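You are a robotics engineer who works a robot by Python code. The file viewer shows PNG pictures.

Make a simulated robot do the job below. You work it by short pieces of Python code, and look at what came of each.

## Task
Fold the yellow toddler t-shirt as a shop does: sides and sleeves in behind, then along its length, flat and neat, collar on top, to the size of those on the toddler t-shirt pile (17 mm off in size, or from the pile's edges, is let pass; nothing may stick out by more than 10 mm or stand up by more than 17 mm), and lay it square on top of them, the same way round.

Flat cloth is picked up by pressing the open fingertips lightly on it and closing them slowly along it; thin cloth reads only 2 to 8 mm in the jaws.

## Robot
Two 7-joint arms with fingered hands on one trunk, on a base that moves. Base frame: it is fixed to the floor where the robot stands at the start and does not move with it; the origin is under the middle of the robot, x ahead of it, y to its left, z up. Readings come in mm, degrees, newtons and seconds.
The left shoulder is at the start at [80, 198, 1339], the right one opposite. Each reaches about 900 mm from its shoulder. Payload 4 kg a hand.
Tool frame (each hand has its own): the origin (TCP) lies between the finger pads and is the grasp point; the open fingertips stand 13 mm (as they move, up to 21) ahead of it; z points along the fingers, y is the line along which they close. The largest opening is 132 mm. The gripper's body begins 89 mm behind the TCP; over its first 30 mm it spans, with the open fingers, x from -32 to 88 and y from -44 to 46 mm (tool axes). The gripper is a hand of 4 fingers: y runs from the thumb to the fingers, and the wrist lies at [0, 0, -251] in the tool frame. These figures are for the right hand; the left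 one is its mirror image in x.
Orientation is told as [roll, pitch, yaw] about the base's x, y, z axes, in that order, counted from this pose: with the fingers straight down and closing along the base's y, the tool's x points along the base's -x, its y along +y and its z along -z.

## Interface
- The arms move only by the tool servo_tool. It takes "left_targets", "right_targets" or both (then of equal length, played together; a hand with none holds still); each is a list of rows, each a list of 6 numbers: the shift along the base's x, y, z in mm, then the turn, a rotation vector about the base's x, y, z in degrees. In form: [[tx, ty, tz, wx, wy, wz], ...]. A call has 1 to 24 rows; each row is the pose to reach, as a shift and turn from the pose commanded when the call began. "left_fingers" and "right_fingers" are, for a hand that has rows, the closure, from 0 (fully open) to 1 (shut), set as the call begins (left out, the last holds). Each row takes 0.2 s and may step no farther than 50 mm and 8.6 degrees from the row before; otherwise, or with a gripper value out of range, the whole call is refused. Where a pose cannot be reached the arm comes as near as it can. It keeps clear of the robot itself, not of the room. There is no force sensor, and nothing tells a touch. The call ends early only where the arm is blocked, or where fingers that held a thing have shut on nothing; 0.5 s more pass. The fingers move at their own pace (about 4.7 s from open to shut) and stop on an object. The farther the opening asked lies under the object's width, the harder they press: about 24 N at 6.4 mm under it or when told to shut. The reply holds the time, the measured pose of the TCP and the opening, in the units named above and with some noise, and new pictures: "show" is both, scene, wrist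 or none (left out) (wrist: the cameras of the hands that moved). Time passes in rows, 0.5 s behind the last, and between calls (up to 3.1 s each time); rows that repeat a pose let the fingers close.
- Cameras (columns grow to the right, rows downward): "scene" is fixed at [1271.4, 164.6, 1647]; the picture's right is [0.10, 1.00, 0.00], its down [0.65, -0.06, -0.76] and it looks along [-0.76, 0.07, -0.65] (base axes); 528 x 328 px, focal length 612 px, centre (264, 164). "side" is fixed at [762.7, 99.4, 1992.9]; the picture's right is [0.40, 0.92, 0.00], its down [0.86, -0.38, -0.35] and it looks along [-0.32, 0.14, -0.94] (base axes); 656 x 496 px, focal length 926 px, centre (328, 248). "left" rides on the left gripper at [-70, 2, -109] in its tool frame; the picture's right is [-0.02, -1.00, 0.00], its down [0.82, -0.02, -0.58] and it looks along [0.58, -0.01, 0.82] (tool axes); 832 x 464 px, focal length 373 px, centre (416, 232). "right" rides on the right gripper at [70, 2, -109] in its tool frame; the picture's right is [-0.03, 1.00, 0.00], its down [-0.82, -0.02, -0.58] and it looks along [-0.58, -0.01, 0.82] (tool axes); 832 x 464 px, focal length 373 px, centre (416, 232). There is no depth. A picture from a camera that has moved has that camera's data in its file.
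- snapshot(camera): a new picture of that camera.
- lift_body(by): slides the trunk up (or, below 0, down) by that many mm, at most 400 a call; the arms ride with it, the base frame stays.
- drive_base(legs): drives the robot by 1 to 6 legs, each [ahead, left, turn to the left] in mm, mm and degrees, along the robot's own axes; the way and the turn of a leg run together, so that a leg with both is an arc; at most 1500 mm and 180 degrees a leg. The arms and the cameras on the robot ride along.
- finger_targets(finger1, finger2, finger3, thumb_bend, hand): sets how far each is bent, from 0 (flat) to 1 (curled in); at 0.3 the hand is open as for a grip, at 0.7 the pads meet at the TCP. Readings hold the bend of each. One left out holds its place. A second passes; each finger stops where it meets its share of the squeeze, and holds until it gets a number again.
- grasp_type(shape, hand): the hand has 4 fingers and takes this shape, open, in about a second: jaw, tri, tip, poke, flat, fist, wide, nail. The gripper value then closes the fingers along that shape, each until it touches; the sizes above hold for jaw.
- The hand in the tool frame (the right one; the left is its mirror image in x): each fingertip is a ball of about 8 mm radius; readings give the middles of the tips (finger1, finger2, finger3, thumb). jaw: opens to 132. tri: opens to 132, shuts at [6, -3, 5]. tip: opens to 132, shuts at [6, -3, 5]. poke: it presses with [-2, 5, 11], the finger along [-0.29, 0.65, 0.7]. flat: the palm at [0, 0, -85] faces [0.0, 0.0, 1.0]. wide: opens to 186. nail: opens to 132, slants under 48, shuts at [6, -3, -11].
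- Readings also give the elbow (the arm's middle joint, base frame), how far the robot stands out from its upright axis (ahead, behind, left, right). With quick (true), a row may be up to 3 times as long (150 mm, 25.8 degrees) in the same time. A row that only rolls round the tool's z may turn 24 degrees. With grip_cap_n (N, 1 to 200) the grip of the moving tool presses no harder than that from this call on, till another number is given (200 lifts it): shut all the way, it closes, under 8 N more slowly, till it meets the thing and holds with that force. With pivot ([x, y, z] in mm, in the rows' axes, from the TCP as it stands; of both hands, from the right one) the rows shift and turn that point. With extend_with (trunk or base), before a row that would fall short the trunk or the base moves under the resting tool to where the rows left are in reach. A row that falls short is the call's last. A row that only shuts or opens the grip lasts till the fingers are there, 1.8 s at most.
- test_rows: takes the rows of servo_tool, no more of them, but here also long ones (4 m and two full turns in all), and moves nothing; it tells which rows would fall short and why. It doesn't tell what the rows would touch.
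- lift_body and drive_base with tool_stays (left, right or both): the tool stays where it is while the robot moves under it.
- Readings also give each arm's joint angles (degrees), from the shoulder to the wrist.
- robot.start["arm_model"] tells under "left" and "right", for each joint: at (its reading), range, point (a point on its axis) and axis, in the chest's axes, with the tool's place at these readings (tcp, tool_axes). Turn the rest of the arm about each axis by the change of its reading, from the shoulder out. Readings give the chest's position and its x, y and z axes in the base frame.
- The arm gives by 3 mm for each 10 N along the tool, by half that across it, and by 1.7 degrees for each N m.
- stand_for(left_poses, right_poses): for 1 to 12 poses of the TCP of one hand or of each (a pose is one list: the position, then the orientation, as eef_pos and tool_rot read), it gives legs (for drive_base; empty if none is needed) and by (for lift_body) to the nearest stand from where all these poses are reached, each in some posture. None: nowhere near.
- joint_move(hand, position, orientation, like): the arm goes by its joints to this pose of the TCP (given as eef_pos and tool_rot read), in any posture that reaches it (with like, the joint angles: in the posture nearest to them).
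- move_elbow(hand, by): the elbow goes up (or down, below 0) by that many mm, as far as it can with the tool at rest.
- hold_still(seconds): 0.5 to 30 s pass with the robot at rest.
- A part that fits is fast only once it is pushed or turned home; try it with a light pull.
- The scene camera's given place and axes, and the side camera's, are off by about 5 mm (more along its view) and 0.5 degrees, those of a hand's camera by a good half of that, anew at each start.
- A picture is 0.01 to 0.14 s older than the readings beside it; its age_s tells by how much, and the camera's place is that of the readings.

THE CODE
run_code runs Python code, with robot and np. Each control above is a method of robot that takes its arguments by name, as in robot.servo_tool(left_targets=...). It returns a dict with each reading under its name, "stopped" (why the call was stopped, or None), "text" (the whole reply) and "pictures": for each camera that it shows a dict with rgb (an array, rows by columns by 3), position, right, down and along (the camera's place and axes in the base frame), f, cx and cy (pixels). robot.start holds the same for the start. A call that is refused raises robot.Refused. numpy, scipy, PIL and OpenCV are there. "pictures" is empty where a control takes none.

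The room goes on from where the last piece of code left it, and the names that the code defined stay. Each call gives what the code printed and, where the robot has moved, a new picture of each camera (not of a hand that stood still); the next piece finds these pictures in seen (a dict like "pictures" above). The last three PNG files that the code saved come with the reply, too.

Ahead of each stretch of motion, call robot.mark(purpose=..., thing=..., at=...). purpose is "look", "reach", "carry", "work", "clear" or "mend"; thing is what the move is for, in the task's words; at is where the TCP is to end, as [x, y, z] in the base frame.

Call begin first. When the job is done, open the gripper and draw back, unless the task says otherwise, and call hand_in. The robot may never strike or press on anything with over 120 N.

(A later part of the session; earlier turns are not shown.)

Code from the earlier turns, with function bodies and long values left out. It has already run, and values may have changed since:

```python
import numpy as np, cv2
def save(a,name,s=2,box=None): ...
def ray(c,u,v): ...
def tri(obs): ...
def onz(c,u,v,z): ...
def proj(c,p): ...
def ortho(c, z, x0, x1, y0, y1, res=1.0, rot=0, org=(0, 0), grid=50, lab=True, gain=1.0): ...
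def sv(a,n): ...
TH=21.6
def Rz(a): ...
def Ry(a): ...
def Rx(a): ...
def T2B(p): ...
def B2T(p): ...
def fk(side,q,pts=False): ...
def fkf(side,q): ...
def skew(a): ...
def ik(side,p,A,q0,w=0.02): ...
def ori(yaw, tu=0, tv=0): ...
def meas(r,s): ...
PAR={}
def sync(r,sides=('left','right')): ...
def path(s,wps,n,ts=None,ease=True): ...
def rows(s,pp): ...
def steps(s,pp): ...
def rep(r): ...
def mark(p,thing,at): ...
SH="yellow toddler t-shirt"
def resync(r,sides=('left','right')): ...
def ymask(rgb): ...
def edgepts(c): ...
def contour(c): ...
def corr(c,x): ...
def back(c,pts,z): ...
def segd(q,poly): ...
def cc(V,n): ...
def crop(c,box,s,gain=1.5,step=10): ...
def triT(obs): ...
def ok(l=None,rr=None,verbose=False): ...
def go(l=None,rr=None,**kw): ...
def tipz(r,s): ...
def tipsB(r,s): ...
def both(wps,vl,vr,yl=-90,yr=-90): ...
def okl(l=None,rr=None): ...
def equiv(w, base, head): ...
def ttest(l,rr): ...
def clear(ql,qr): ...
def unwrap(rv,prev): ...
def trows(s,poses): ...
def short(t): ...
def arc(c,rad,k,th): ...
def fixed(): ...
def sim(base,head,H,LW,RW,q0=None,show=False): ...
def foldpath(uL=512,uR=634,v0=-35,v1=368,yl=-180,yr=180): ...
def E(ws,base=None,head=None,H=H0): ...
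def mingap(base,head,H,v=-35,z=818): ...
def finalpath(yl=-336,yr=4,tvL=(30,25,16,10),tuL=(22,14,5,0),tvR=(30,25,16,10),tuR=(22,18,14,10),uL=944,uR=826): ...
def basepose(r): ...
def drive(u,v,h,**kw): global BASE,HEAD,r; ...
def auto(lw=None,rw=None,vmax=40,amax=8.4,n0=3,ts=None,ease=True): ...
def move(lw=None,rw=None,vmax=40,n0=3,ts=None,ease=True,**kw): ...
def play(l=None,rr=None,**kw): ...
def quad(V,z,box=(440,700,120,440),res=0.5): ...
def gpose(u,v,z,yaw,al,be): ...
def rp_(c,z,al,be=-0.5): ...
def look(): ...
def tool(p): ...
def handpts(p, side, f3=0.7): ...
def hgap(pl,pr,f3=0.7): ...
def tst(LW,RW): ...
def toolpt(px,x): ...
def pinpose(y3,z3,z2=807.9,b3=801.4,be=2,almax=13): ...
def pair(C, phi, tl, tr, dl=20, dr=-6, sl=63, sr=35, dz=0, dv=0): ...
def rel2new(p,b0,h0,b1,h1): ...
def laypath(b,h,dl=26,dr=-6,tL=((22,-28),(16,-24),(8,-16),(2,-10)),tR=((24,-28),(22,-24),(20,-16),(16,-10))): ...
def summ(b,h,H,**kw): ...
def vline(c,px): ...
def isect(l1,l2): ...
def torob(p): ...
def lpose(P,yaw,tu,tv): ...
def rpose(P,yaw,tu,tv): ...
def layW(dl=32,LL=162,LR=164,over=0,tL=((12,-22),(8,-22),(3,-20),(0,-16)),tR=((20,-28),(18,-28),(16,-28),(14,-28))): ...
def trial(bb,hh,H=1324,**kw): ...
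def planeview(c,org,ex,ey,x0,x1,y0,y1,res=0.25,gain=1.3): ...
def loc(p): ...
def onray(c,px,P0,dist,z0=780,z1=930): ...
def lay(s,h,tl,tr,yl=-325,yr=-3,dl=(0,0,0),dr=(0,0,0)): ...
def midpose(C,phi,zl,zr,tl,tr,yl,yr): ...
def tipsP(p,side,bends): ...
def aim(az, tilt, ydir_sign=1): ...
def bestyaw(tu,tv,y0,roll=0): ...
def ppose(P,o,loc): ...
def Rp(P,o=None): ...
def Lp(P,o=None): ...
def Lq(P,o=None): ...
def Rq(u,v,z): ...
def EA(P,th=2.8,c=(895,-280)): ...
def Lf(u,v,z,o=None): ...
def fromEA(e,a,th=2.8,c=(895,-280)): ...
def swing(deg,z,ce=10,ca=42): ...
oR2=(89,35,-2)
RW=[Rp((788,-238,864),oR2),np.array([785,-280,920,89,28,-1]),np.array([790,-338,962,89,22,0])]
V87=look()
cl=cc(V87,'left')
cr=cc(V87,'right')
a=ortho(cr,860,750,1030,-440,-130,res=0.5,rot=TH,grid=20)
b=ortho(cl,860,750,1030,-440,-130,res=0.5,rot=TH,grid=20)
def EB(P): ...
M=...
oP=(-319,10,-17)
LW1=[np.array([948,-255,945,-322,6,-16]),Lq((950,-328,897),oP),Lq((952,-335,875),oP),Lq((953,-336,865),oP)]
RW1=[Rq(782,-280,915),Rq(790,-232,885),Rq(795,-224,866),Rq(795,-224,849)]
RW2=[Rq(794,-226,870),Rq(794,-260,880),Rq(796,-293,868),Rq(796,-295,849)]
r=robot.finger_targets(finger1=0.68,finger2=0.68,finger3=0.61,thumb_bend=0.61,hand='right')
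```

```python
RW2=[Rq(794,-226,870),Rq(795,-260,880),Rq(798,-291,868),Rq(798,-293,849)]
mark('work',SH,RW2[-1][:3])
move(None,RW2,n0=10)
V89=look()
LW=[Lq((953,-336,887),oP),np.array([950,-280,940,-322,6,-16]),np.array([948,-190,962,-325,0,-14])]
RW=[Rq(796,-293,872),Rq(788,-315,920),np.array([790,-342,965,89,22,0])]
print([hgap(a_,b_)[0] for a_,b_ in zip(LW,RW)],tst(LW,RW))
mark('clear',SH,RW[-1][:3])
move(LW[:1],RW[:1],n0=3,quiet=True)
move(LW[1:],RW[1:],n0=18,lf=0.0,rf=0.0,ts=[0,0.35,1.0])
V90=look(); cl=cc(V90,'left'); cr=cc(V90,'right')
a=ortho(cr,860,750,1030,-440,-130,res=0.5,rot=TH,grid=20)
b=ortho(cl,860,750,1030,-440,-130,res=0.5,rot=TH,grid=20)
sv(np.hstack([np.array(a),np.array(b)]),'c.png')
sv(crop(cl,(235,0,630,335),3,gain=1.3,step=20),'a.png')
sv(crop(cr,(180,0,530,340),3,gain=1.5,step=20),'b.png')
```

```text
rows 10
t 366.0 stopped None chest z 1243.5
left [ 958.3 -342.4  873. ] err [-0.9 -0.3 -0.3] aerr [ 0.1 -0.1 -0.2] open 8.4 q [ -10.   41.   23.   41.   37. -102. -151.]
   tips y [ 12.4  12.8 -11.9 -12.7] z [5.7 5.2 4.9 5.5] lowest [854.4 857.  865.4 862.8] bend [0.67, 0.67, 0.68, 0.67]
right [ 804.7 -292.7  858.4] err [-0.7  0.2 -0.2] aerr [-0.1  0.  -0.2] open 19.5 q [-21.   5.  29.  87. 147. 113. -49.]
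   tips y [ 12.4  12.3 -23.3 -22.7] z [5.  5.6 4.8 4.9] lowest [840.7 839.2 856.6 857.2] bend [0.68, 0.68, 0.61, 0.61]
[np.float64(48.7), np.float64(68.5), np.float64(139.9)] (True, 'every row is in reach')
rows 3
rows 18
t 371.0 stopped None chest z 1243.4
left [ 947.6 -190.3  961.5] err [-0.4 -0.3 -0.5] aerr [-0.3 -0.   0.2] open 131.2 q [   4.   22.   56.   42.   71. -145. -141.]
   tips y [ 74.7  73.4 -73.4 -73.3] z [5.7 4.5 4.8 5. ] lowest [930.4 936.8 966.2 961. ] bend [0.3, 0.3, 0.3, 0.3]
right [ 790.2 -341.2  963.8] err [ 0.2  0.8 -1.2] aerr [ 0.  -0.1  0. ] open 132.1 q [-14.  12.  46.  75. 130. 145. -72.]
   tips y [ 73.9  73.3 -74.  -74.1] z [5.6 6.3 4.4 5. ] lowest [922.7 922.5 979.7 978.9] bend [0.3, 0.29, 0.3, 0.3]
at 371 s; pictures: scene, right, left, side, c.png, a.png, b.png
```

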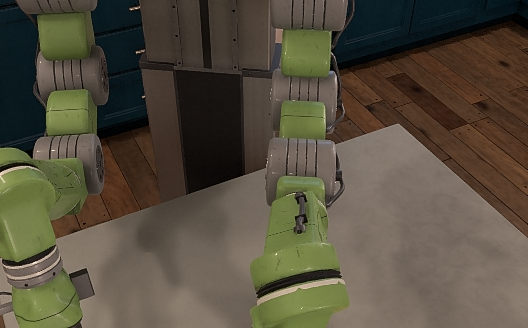

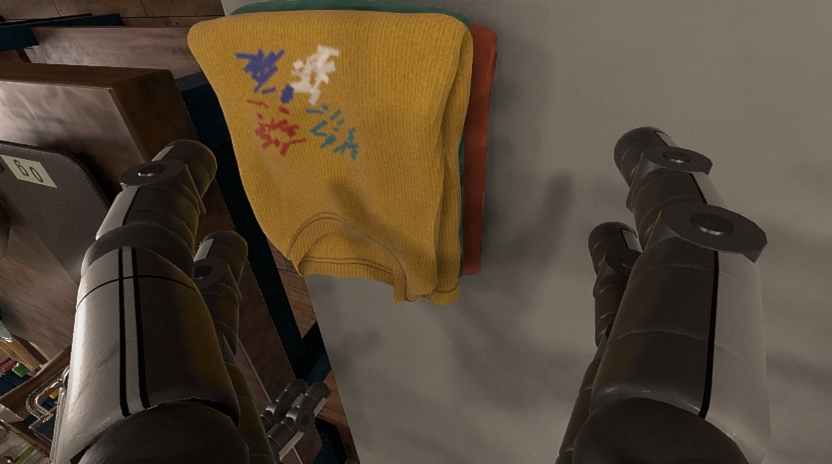

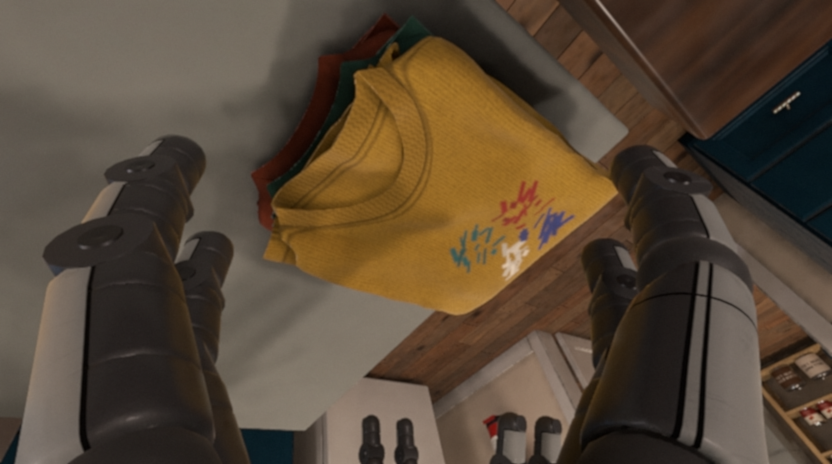

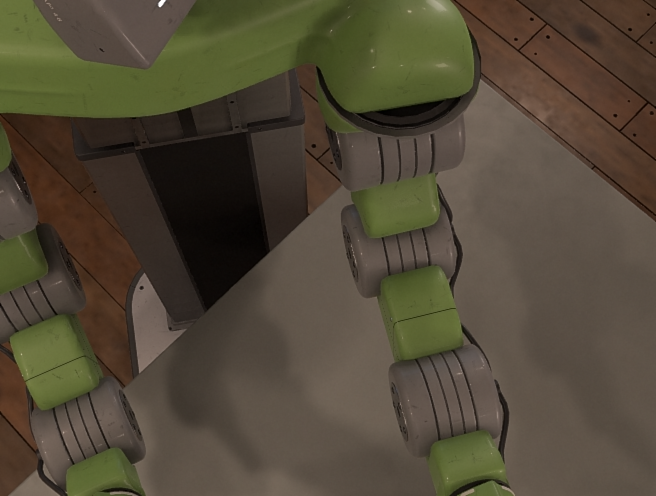

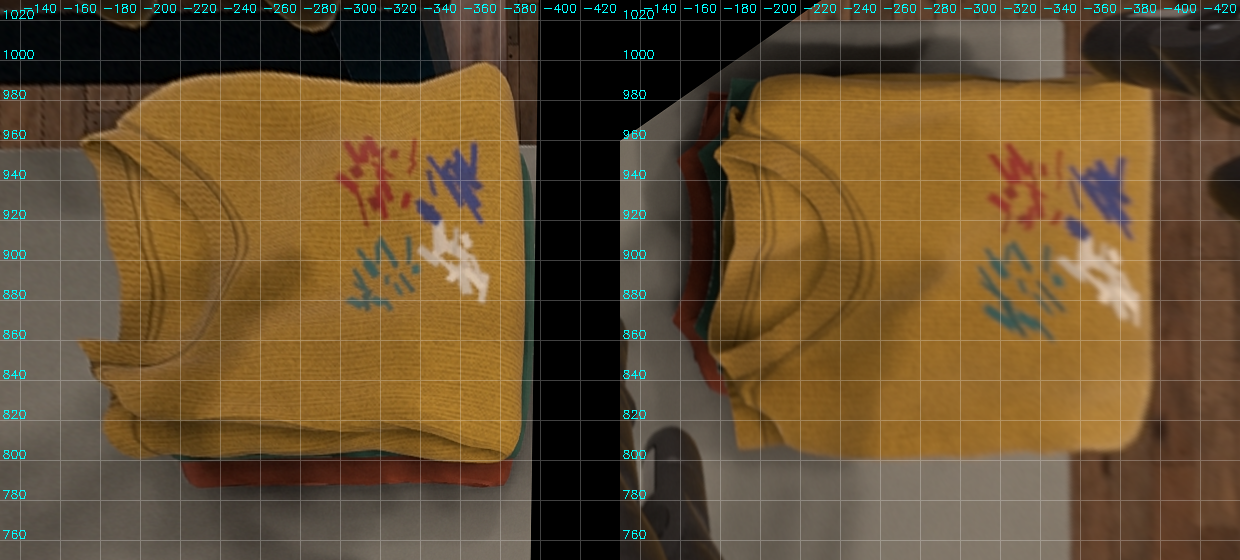

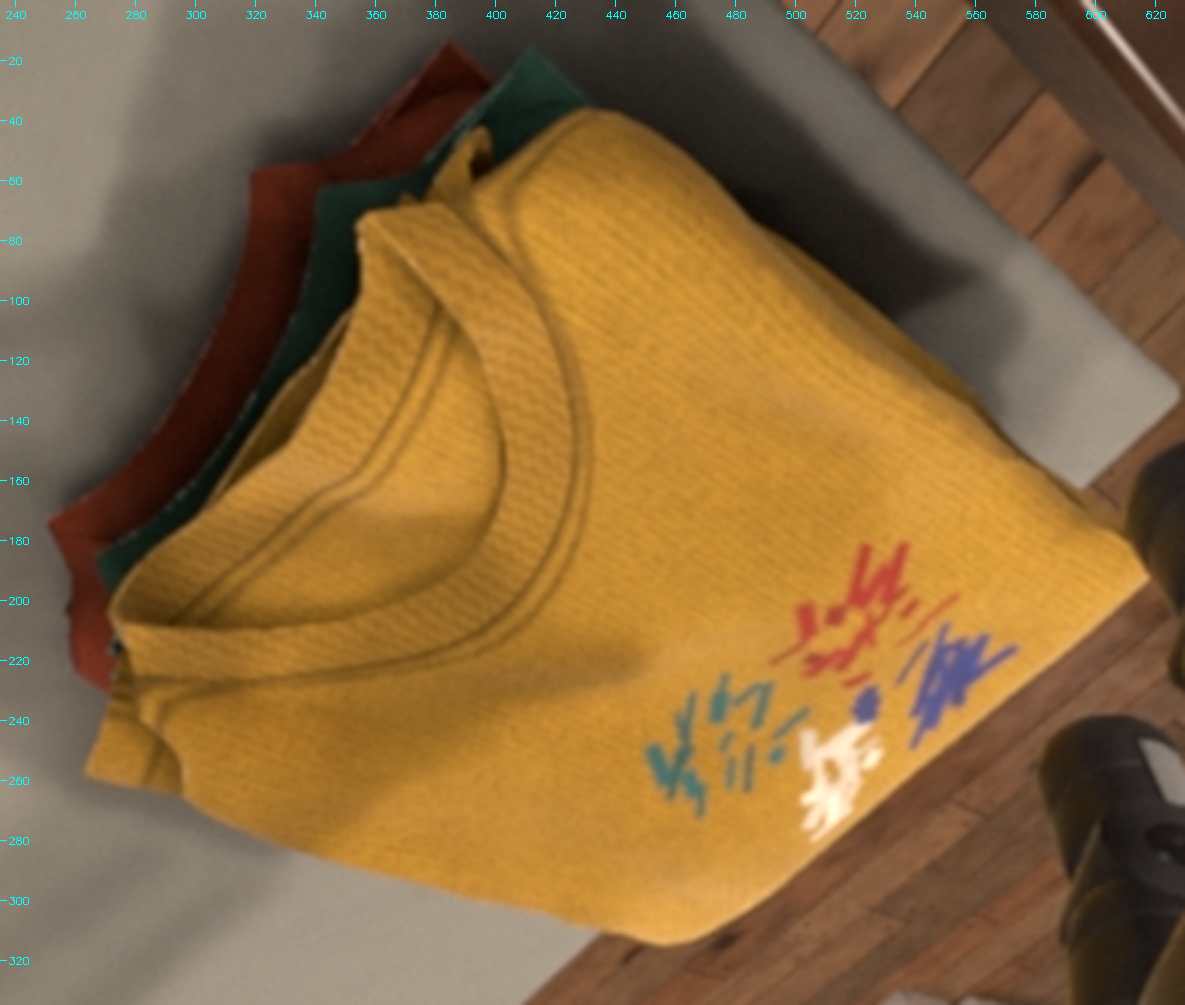

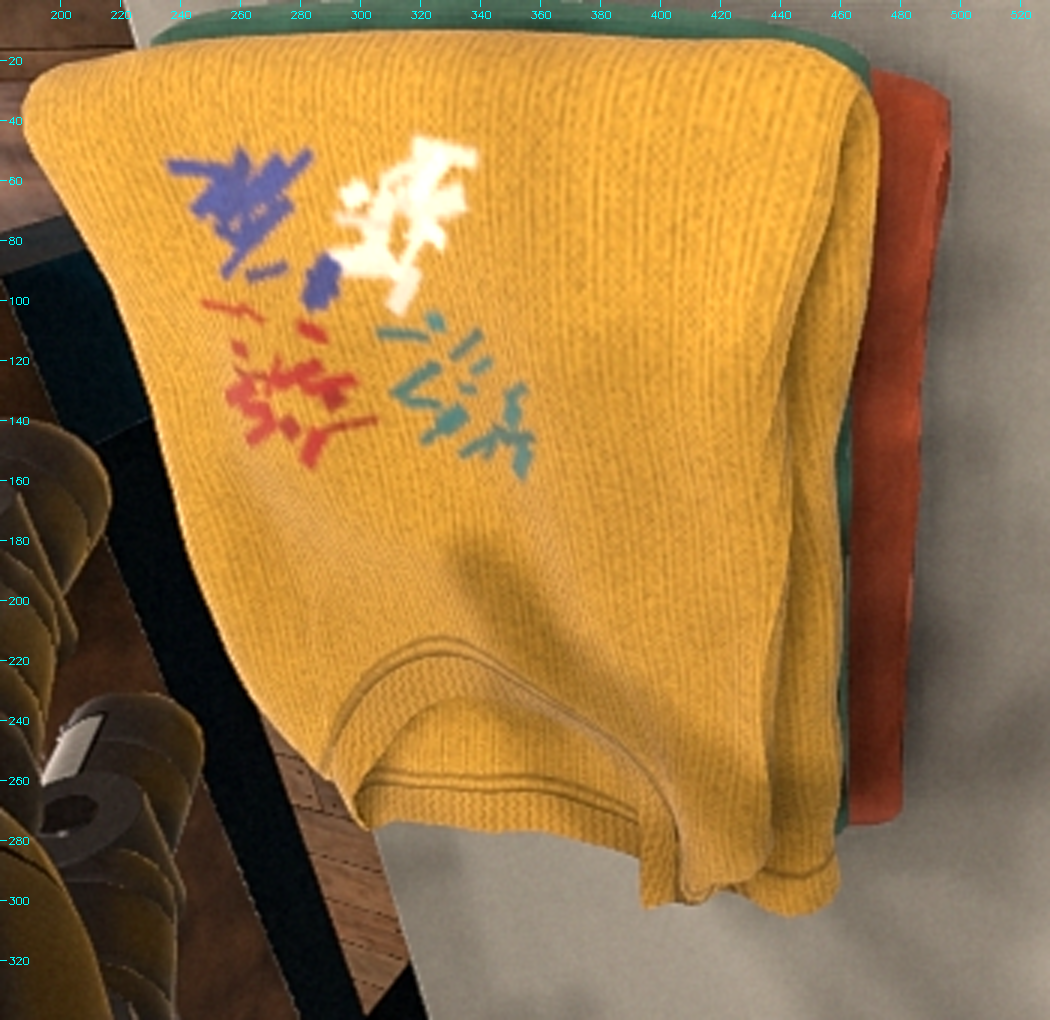

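```python
M={'far tip':((354,74),(301,276)),'near tip':((272,205),(394,302)),'teal a':((451,249),(354,159)),'teal b':((469,272),(354,128)),'teal dot':((494,251),(325,107)),'teal c':((504,236),(306,110)),
'red end':((554,198),(247,101)),'red tail':((492,221),(305,140)),'red bar':((520,226),(284,110)),'red dot':((513,205),(276,142)),'red top':((536,181),(256,132)),
'blue tip':((573,216),(235,55)),'blue low':((539,249),(283,51)),'blue dot':((523,235),(287,94)),'white':((505,280),(339,53)),'white2':((503,244),(312,104)),
'shoulder':((282,238),(412,300)),'near corner':((297,267),(436,286)),'far fold':((618,192),(187,38)),'hem top':((266,254),(445,305))}
for k,(a_,b_) in M.items():
    P,e=triT([(cl,*a_),(cr,*b_)]); print(k,P,e,EB(P))
for z in (864,870,876):
    print(z,'near sil L',EB(back(cl,[(310,275),(350,288),(390,298),(430,309),(458,315)],z)),'collar edge R',EB(back(cr,[(437,270),(437,215),(444,160),(445,110),(458,50)],z)))
print('hem near',EB(back(cr,[(459,293),(459,260),(459,220),(459,165),(468,100),(473,45)],848)))
print('hem far',EB(back(cl,[(490,75),(520,98),(555,130),(590,164),(610,177)],848)),'collar far',EB(back(cl,[(432,36),(465,55),(520,106),(575,152)],860)))
print('green near',EB(back(cr,[(462,272),(463,200),(464,135),(470,25)],828)),'far',EB(back(cl,[(412,16),(432,34)],832)),'tips',EB(back(cl,[(340,64),(267,186)],833)))
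print('fold',EB(back(cr,[(200,23),(260,13),(340,10),(440,14)],856)),'green fold',EB(back(cr,[(231,13),(260,3),(440,4)],830)))
```

```text
far tip [ 954.2 -175.9  864.8] [0.6, 0.6] [53.0, 108.0]
near tip [ 857.7 -174.4  864.5] [0.5, 0.5] [-43.0, 108.0]
teal a [ 877.8 -306.6  864.4] [1.3, 1.3] [-22.0, -24.0]
teal b [ 869.3 -331.6  872.2] [1.1, 1.1] [-30.0, -49.0]
teal dot [ 893.  -340.6  865.3] [1.3, 1.3] [-6.0, -58.0]
teal c [ 908.9 -336.9  864.3] [1.1, 1.1] [9.0, -54.0]
red end [ 955.8 -340.2  866.6] [1.5, 1.5] [56.0, -57.0]
red tail [ 915.5 -315.8  864.3] [1.3, 1.3] [16.0, -33.0]
red bar [ 924.3 -336.8  867.7] [1.2, 1.2] [25.0, -54.0]
red dot [ 936.8 -313.8  869.5] [1.1, 1.1] [37.0, -30.0]
red top [ 958.3 -317.2  864.5] [1.4, 1.4] [59.0, -34.0]
blue tip [ 952.6 -369.3  867.6] [1.1, 1.1] [53.0, -86.0]
blue low [ 914.3 -372.8  867.7] [1.4, 1.4] [15.0, -90.0]
blue dot [ 918.8 -347.3  867.5] [1.1, 1.1] [19.0, -64.0]
white [ 873.6 -373.1  869.7] [1.1, 1.1] [-26.0, -90.0]
white2 [ 902.5 -341.7  865.4] [1.2, 1.2] [3.0, -59.0]
shoulder [ 838.4 -189.1  869.5] [0.0, 0.0] [-62.0, 93.0]
near corner [ 817.2 -210.2  869.1] [0.8, 0.8] [-83.0, 72.0]
far fold [ 986.5 -378.9  870.2] [1.0, 1.0] [87.0, -95.0]
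hem top [ 812.8 -187.5  863.3] [1.0, 1.0] [-88.0, 95.0]
864 near sil L [[-94.0, 58.0], [-95.0, 22.0], [-93.0, -16.0], [-92.0, -61.0], [-88.0, -94.0]] collar edge R [[-82.0, 60.0], [-82.0, 10.0], [-87.0, -31.0], [-87.0, -62.0], [-94.0, -92.0]]
870 near sil L [[-87.0, 61.0], [-89.0, 26.0], [-87.0, -11.0], [-85.0, -54.0], [-82.0, -86.0]] collar edge R [[-84.0, 54.0], [-84.0, 6.0], [-89.0, -34.0], [-89.0, -64.0], [-95.0, -94.0]]
876 near sil L [[-81.0, 64.0], [-82.0, 31.0], [-80.0, -5.0], [-79.0, -47.0], [-76.0, -79.0]] collar edge R [[-86.0, 48.0], [-86.0, 1.0], [-91.0, -37.0], [-91.0, -66.0], [-97.0, -95.0]]
hem near [[-96.0, 94.0], [-95.0, 59.0], [-93.0, 22.0], [-92.0, -21.0], [-96.0, -63.0], [-97.0, -92.0]]
hem far [[91.0, 38.0], [92.0, 11.0], [91.0, -29.0], [89.0, -78.0], [91.0, -105.0]] collar far [[89.0, 84.0], [92.0, 64.0], [90.0, 15.0], [89.0, -45.0]]
green near [[-92.0, 89.0], [-90.0, 17.0], [-89.0, -34.0], [-90.0, -99.0]] far [[88.0, 90.0], [87.0, 75.0]] tips [[44.0, 109.0], [-54.0, 110.0]]
fold [[87.0, -101.0], [34.0, -107.0], [-22.0, -109.0], [-81.0, -107.0]] green fold [[84.0, -105.0], [56.0, -111.0], [-72.0, -110.0]]
at 371 s; pictures: none, as the robot has not moved
```

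```python
LW=[np.array([880,-70,1050,-325,2,-16.])]; RW=[np.array([700,-335,1045,89,24,0.])]
print(tst(LW,RW))
mark('clear',SH,RW[-1][:3])
move(LW,RW,n0=8)
V91=look()
print(r['left_opening'],r['right_opening'])
```

```text
(False, 'left hand would fall short: row 1 (row 1: joint 3, 6 at its end (1 is at the shoulder); short by 38.0 mm and 1.0 degrees; the last pose is in reach with the trunk moved b')
rows 8
left hand would fall short: row 6, 7, 8 (row 6: joint 3, 6 at its end (1 is at the shoulder); short by 9.0 mm and 0.0 degrees; the last pose is in reach with the trunk moved by 50.0 mm; with extend_with the robot looks for a place from which the rows are in reach)

Traceback (most recent call last):
  File "code222", line 4, in <module>
    move(LW,RW,n0=8)
    ~~~~^^^^^^^^^^^^
  File "code45", line 10, in move
    return go(lp,rp,**kw)
  File "code12", line 12, in go
    assert ok(l,rr),'not reachable'
           ~~^^^^^^
AssertionError: not reachable
at 371 s; pictures: scene, side
```

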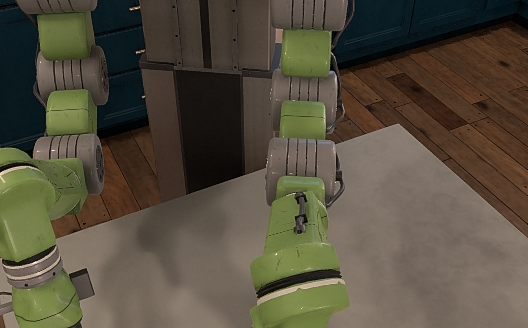

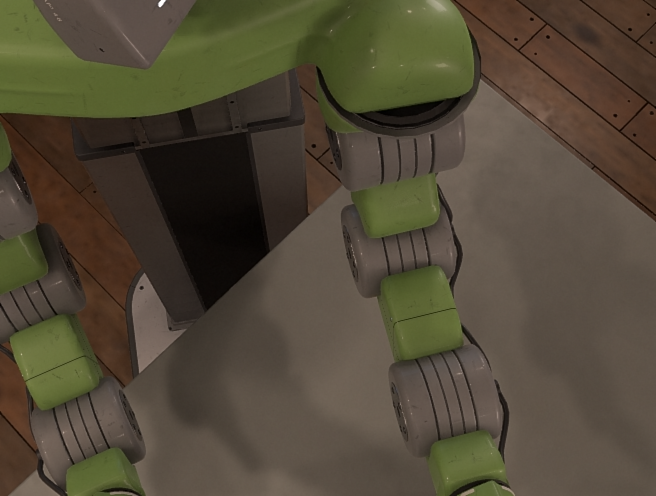

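```python
mark('clear',SH,PAR['right'][:3]+[0,0,140])
r=robot.lift_body(by=140); resync(r)
V91=look()
print(r['stopped'],r['left_opening'],r['right_opening'],PAR)
sv(crop(cc(V91,'left'),(270,0,580,240),3.2,gain=1.3,step=40),'a.png')
```

```text
None 131.2 132.1 {'left': array([ 947.3, -190.3, 1101.3, -325.2,   -0.2,  -14.2]), 'right': array([ 790.5, -341.4, 1103.9,   89. ,   22.1,    0. ])}
at 373 s; pictures: scene, right, left, side, a.png
```

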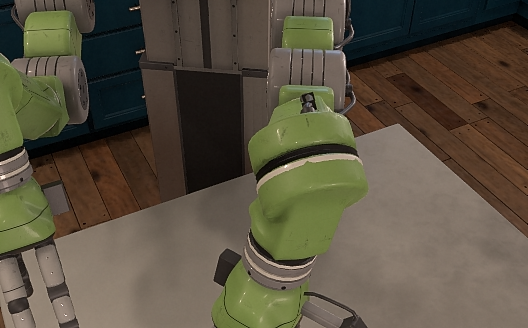

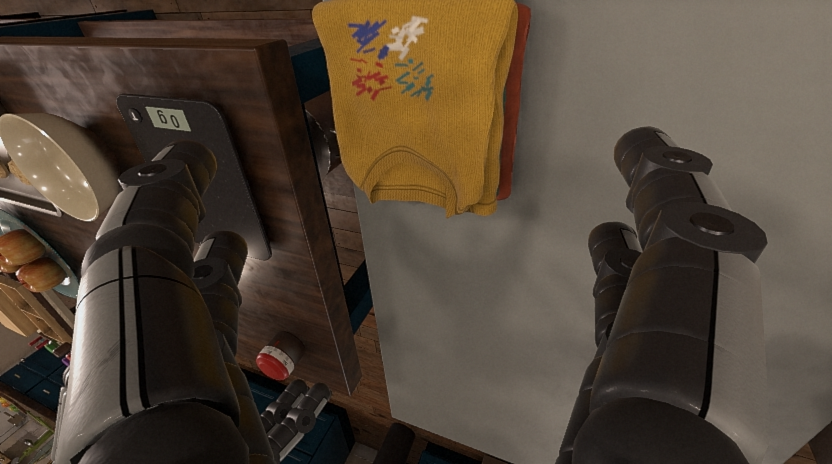

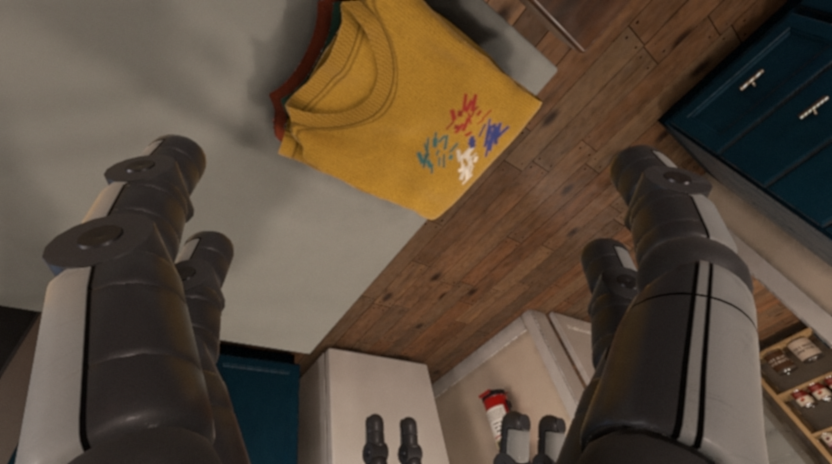

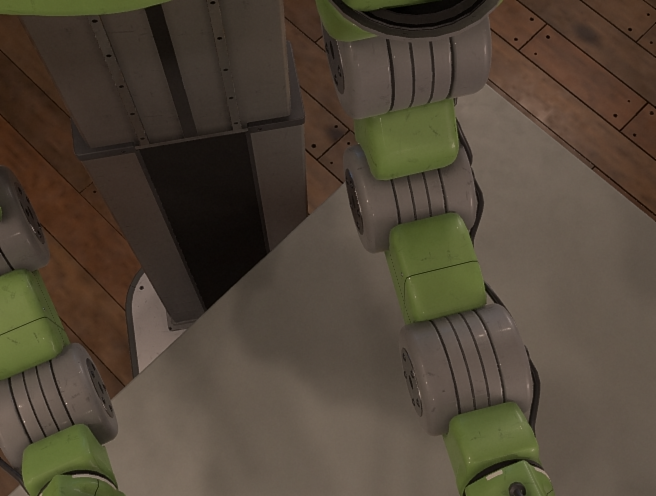

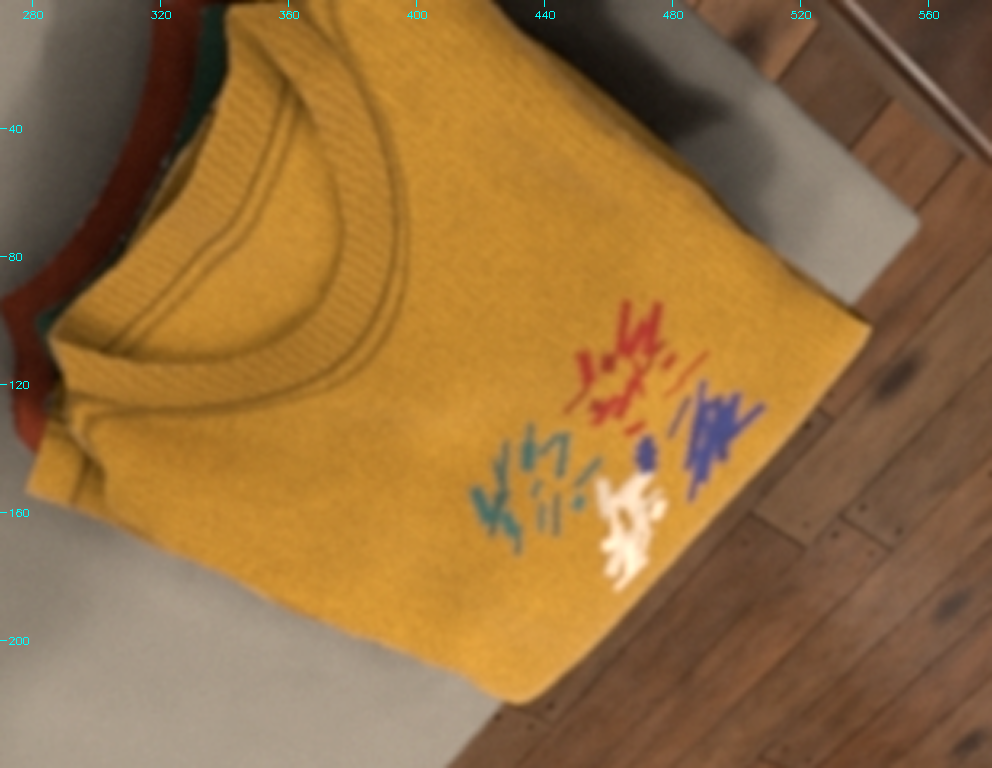

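Request:
hand_in()

```text
Handed in.
```

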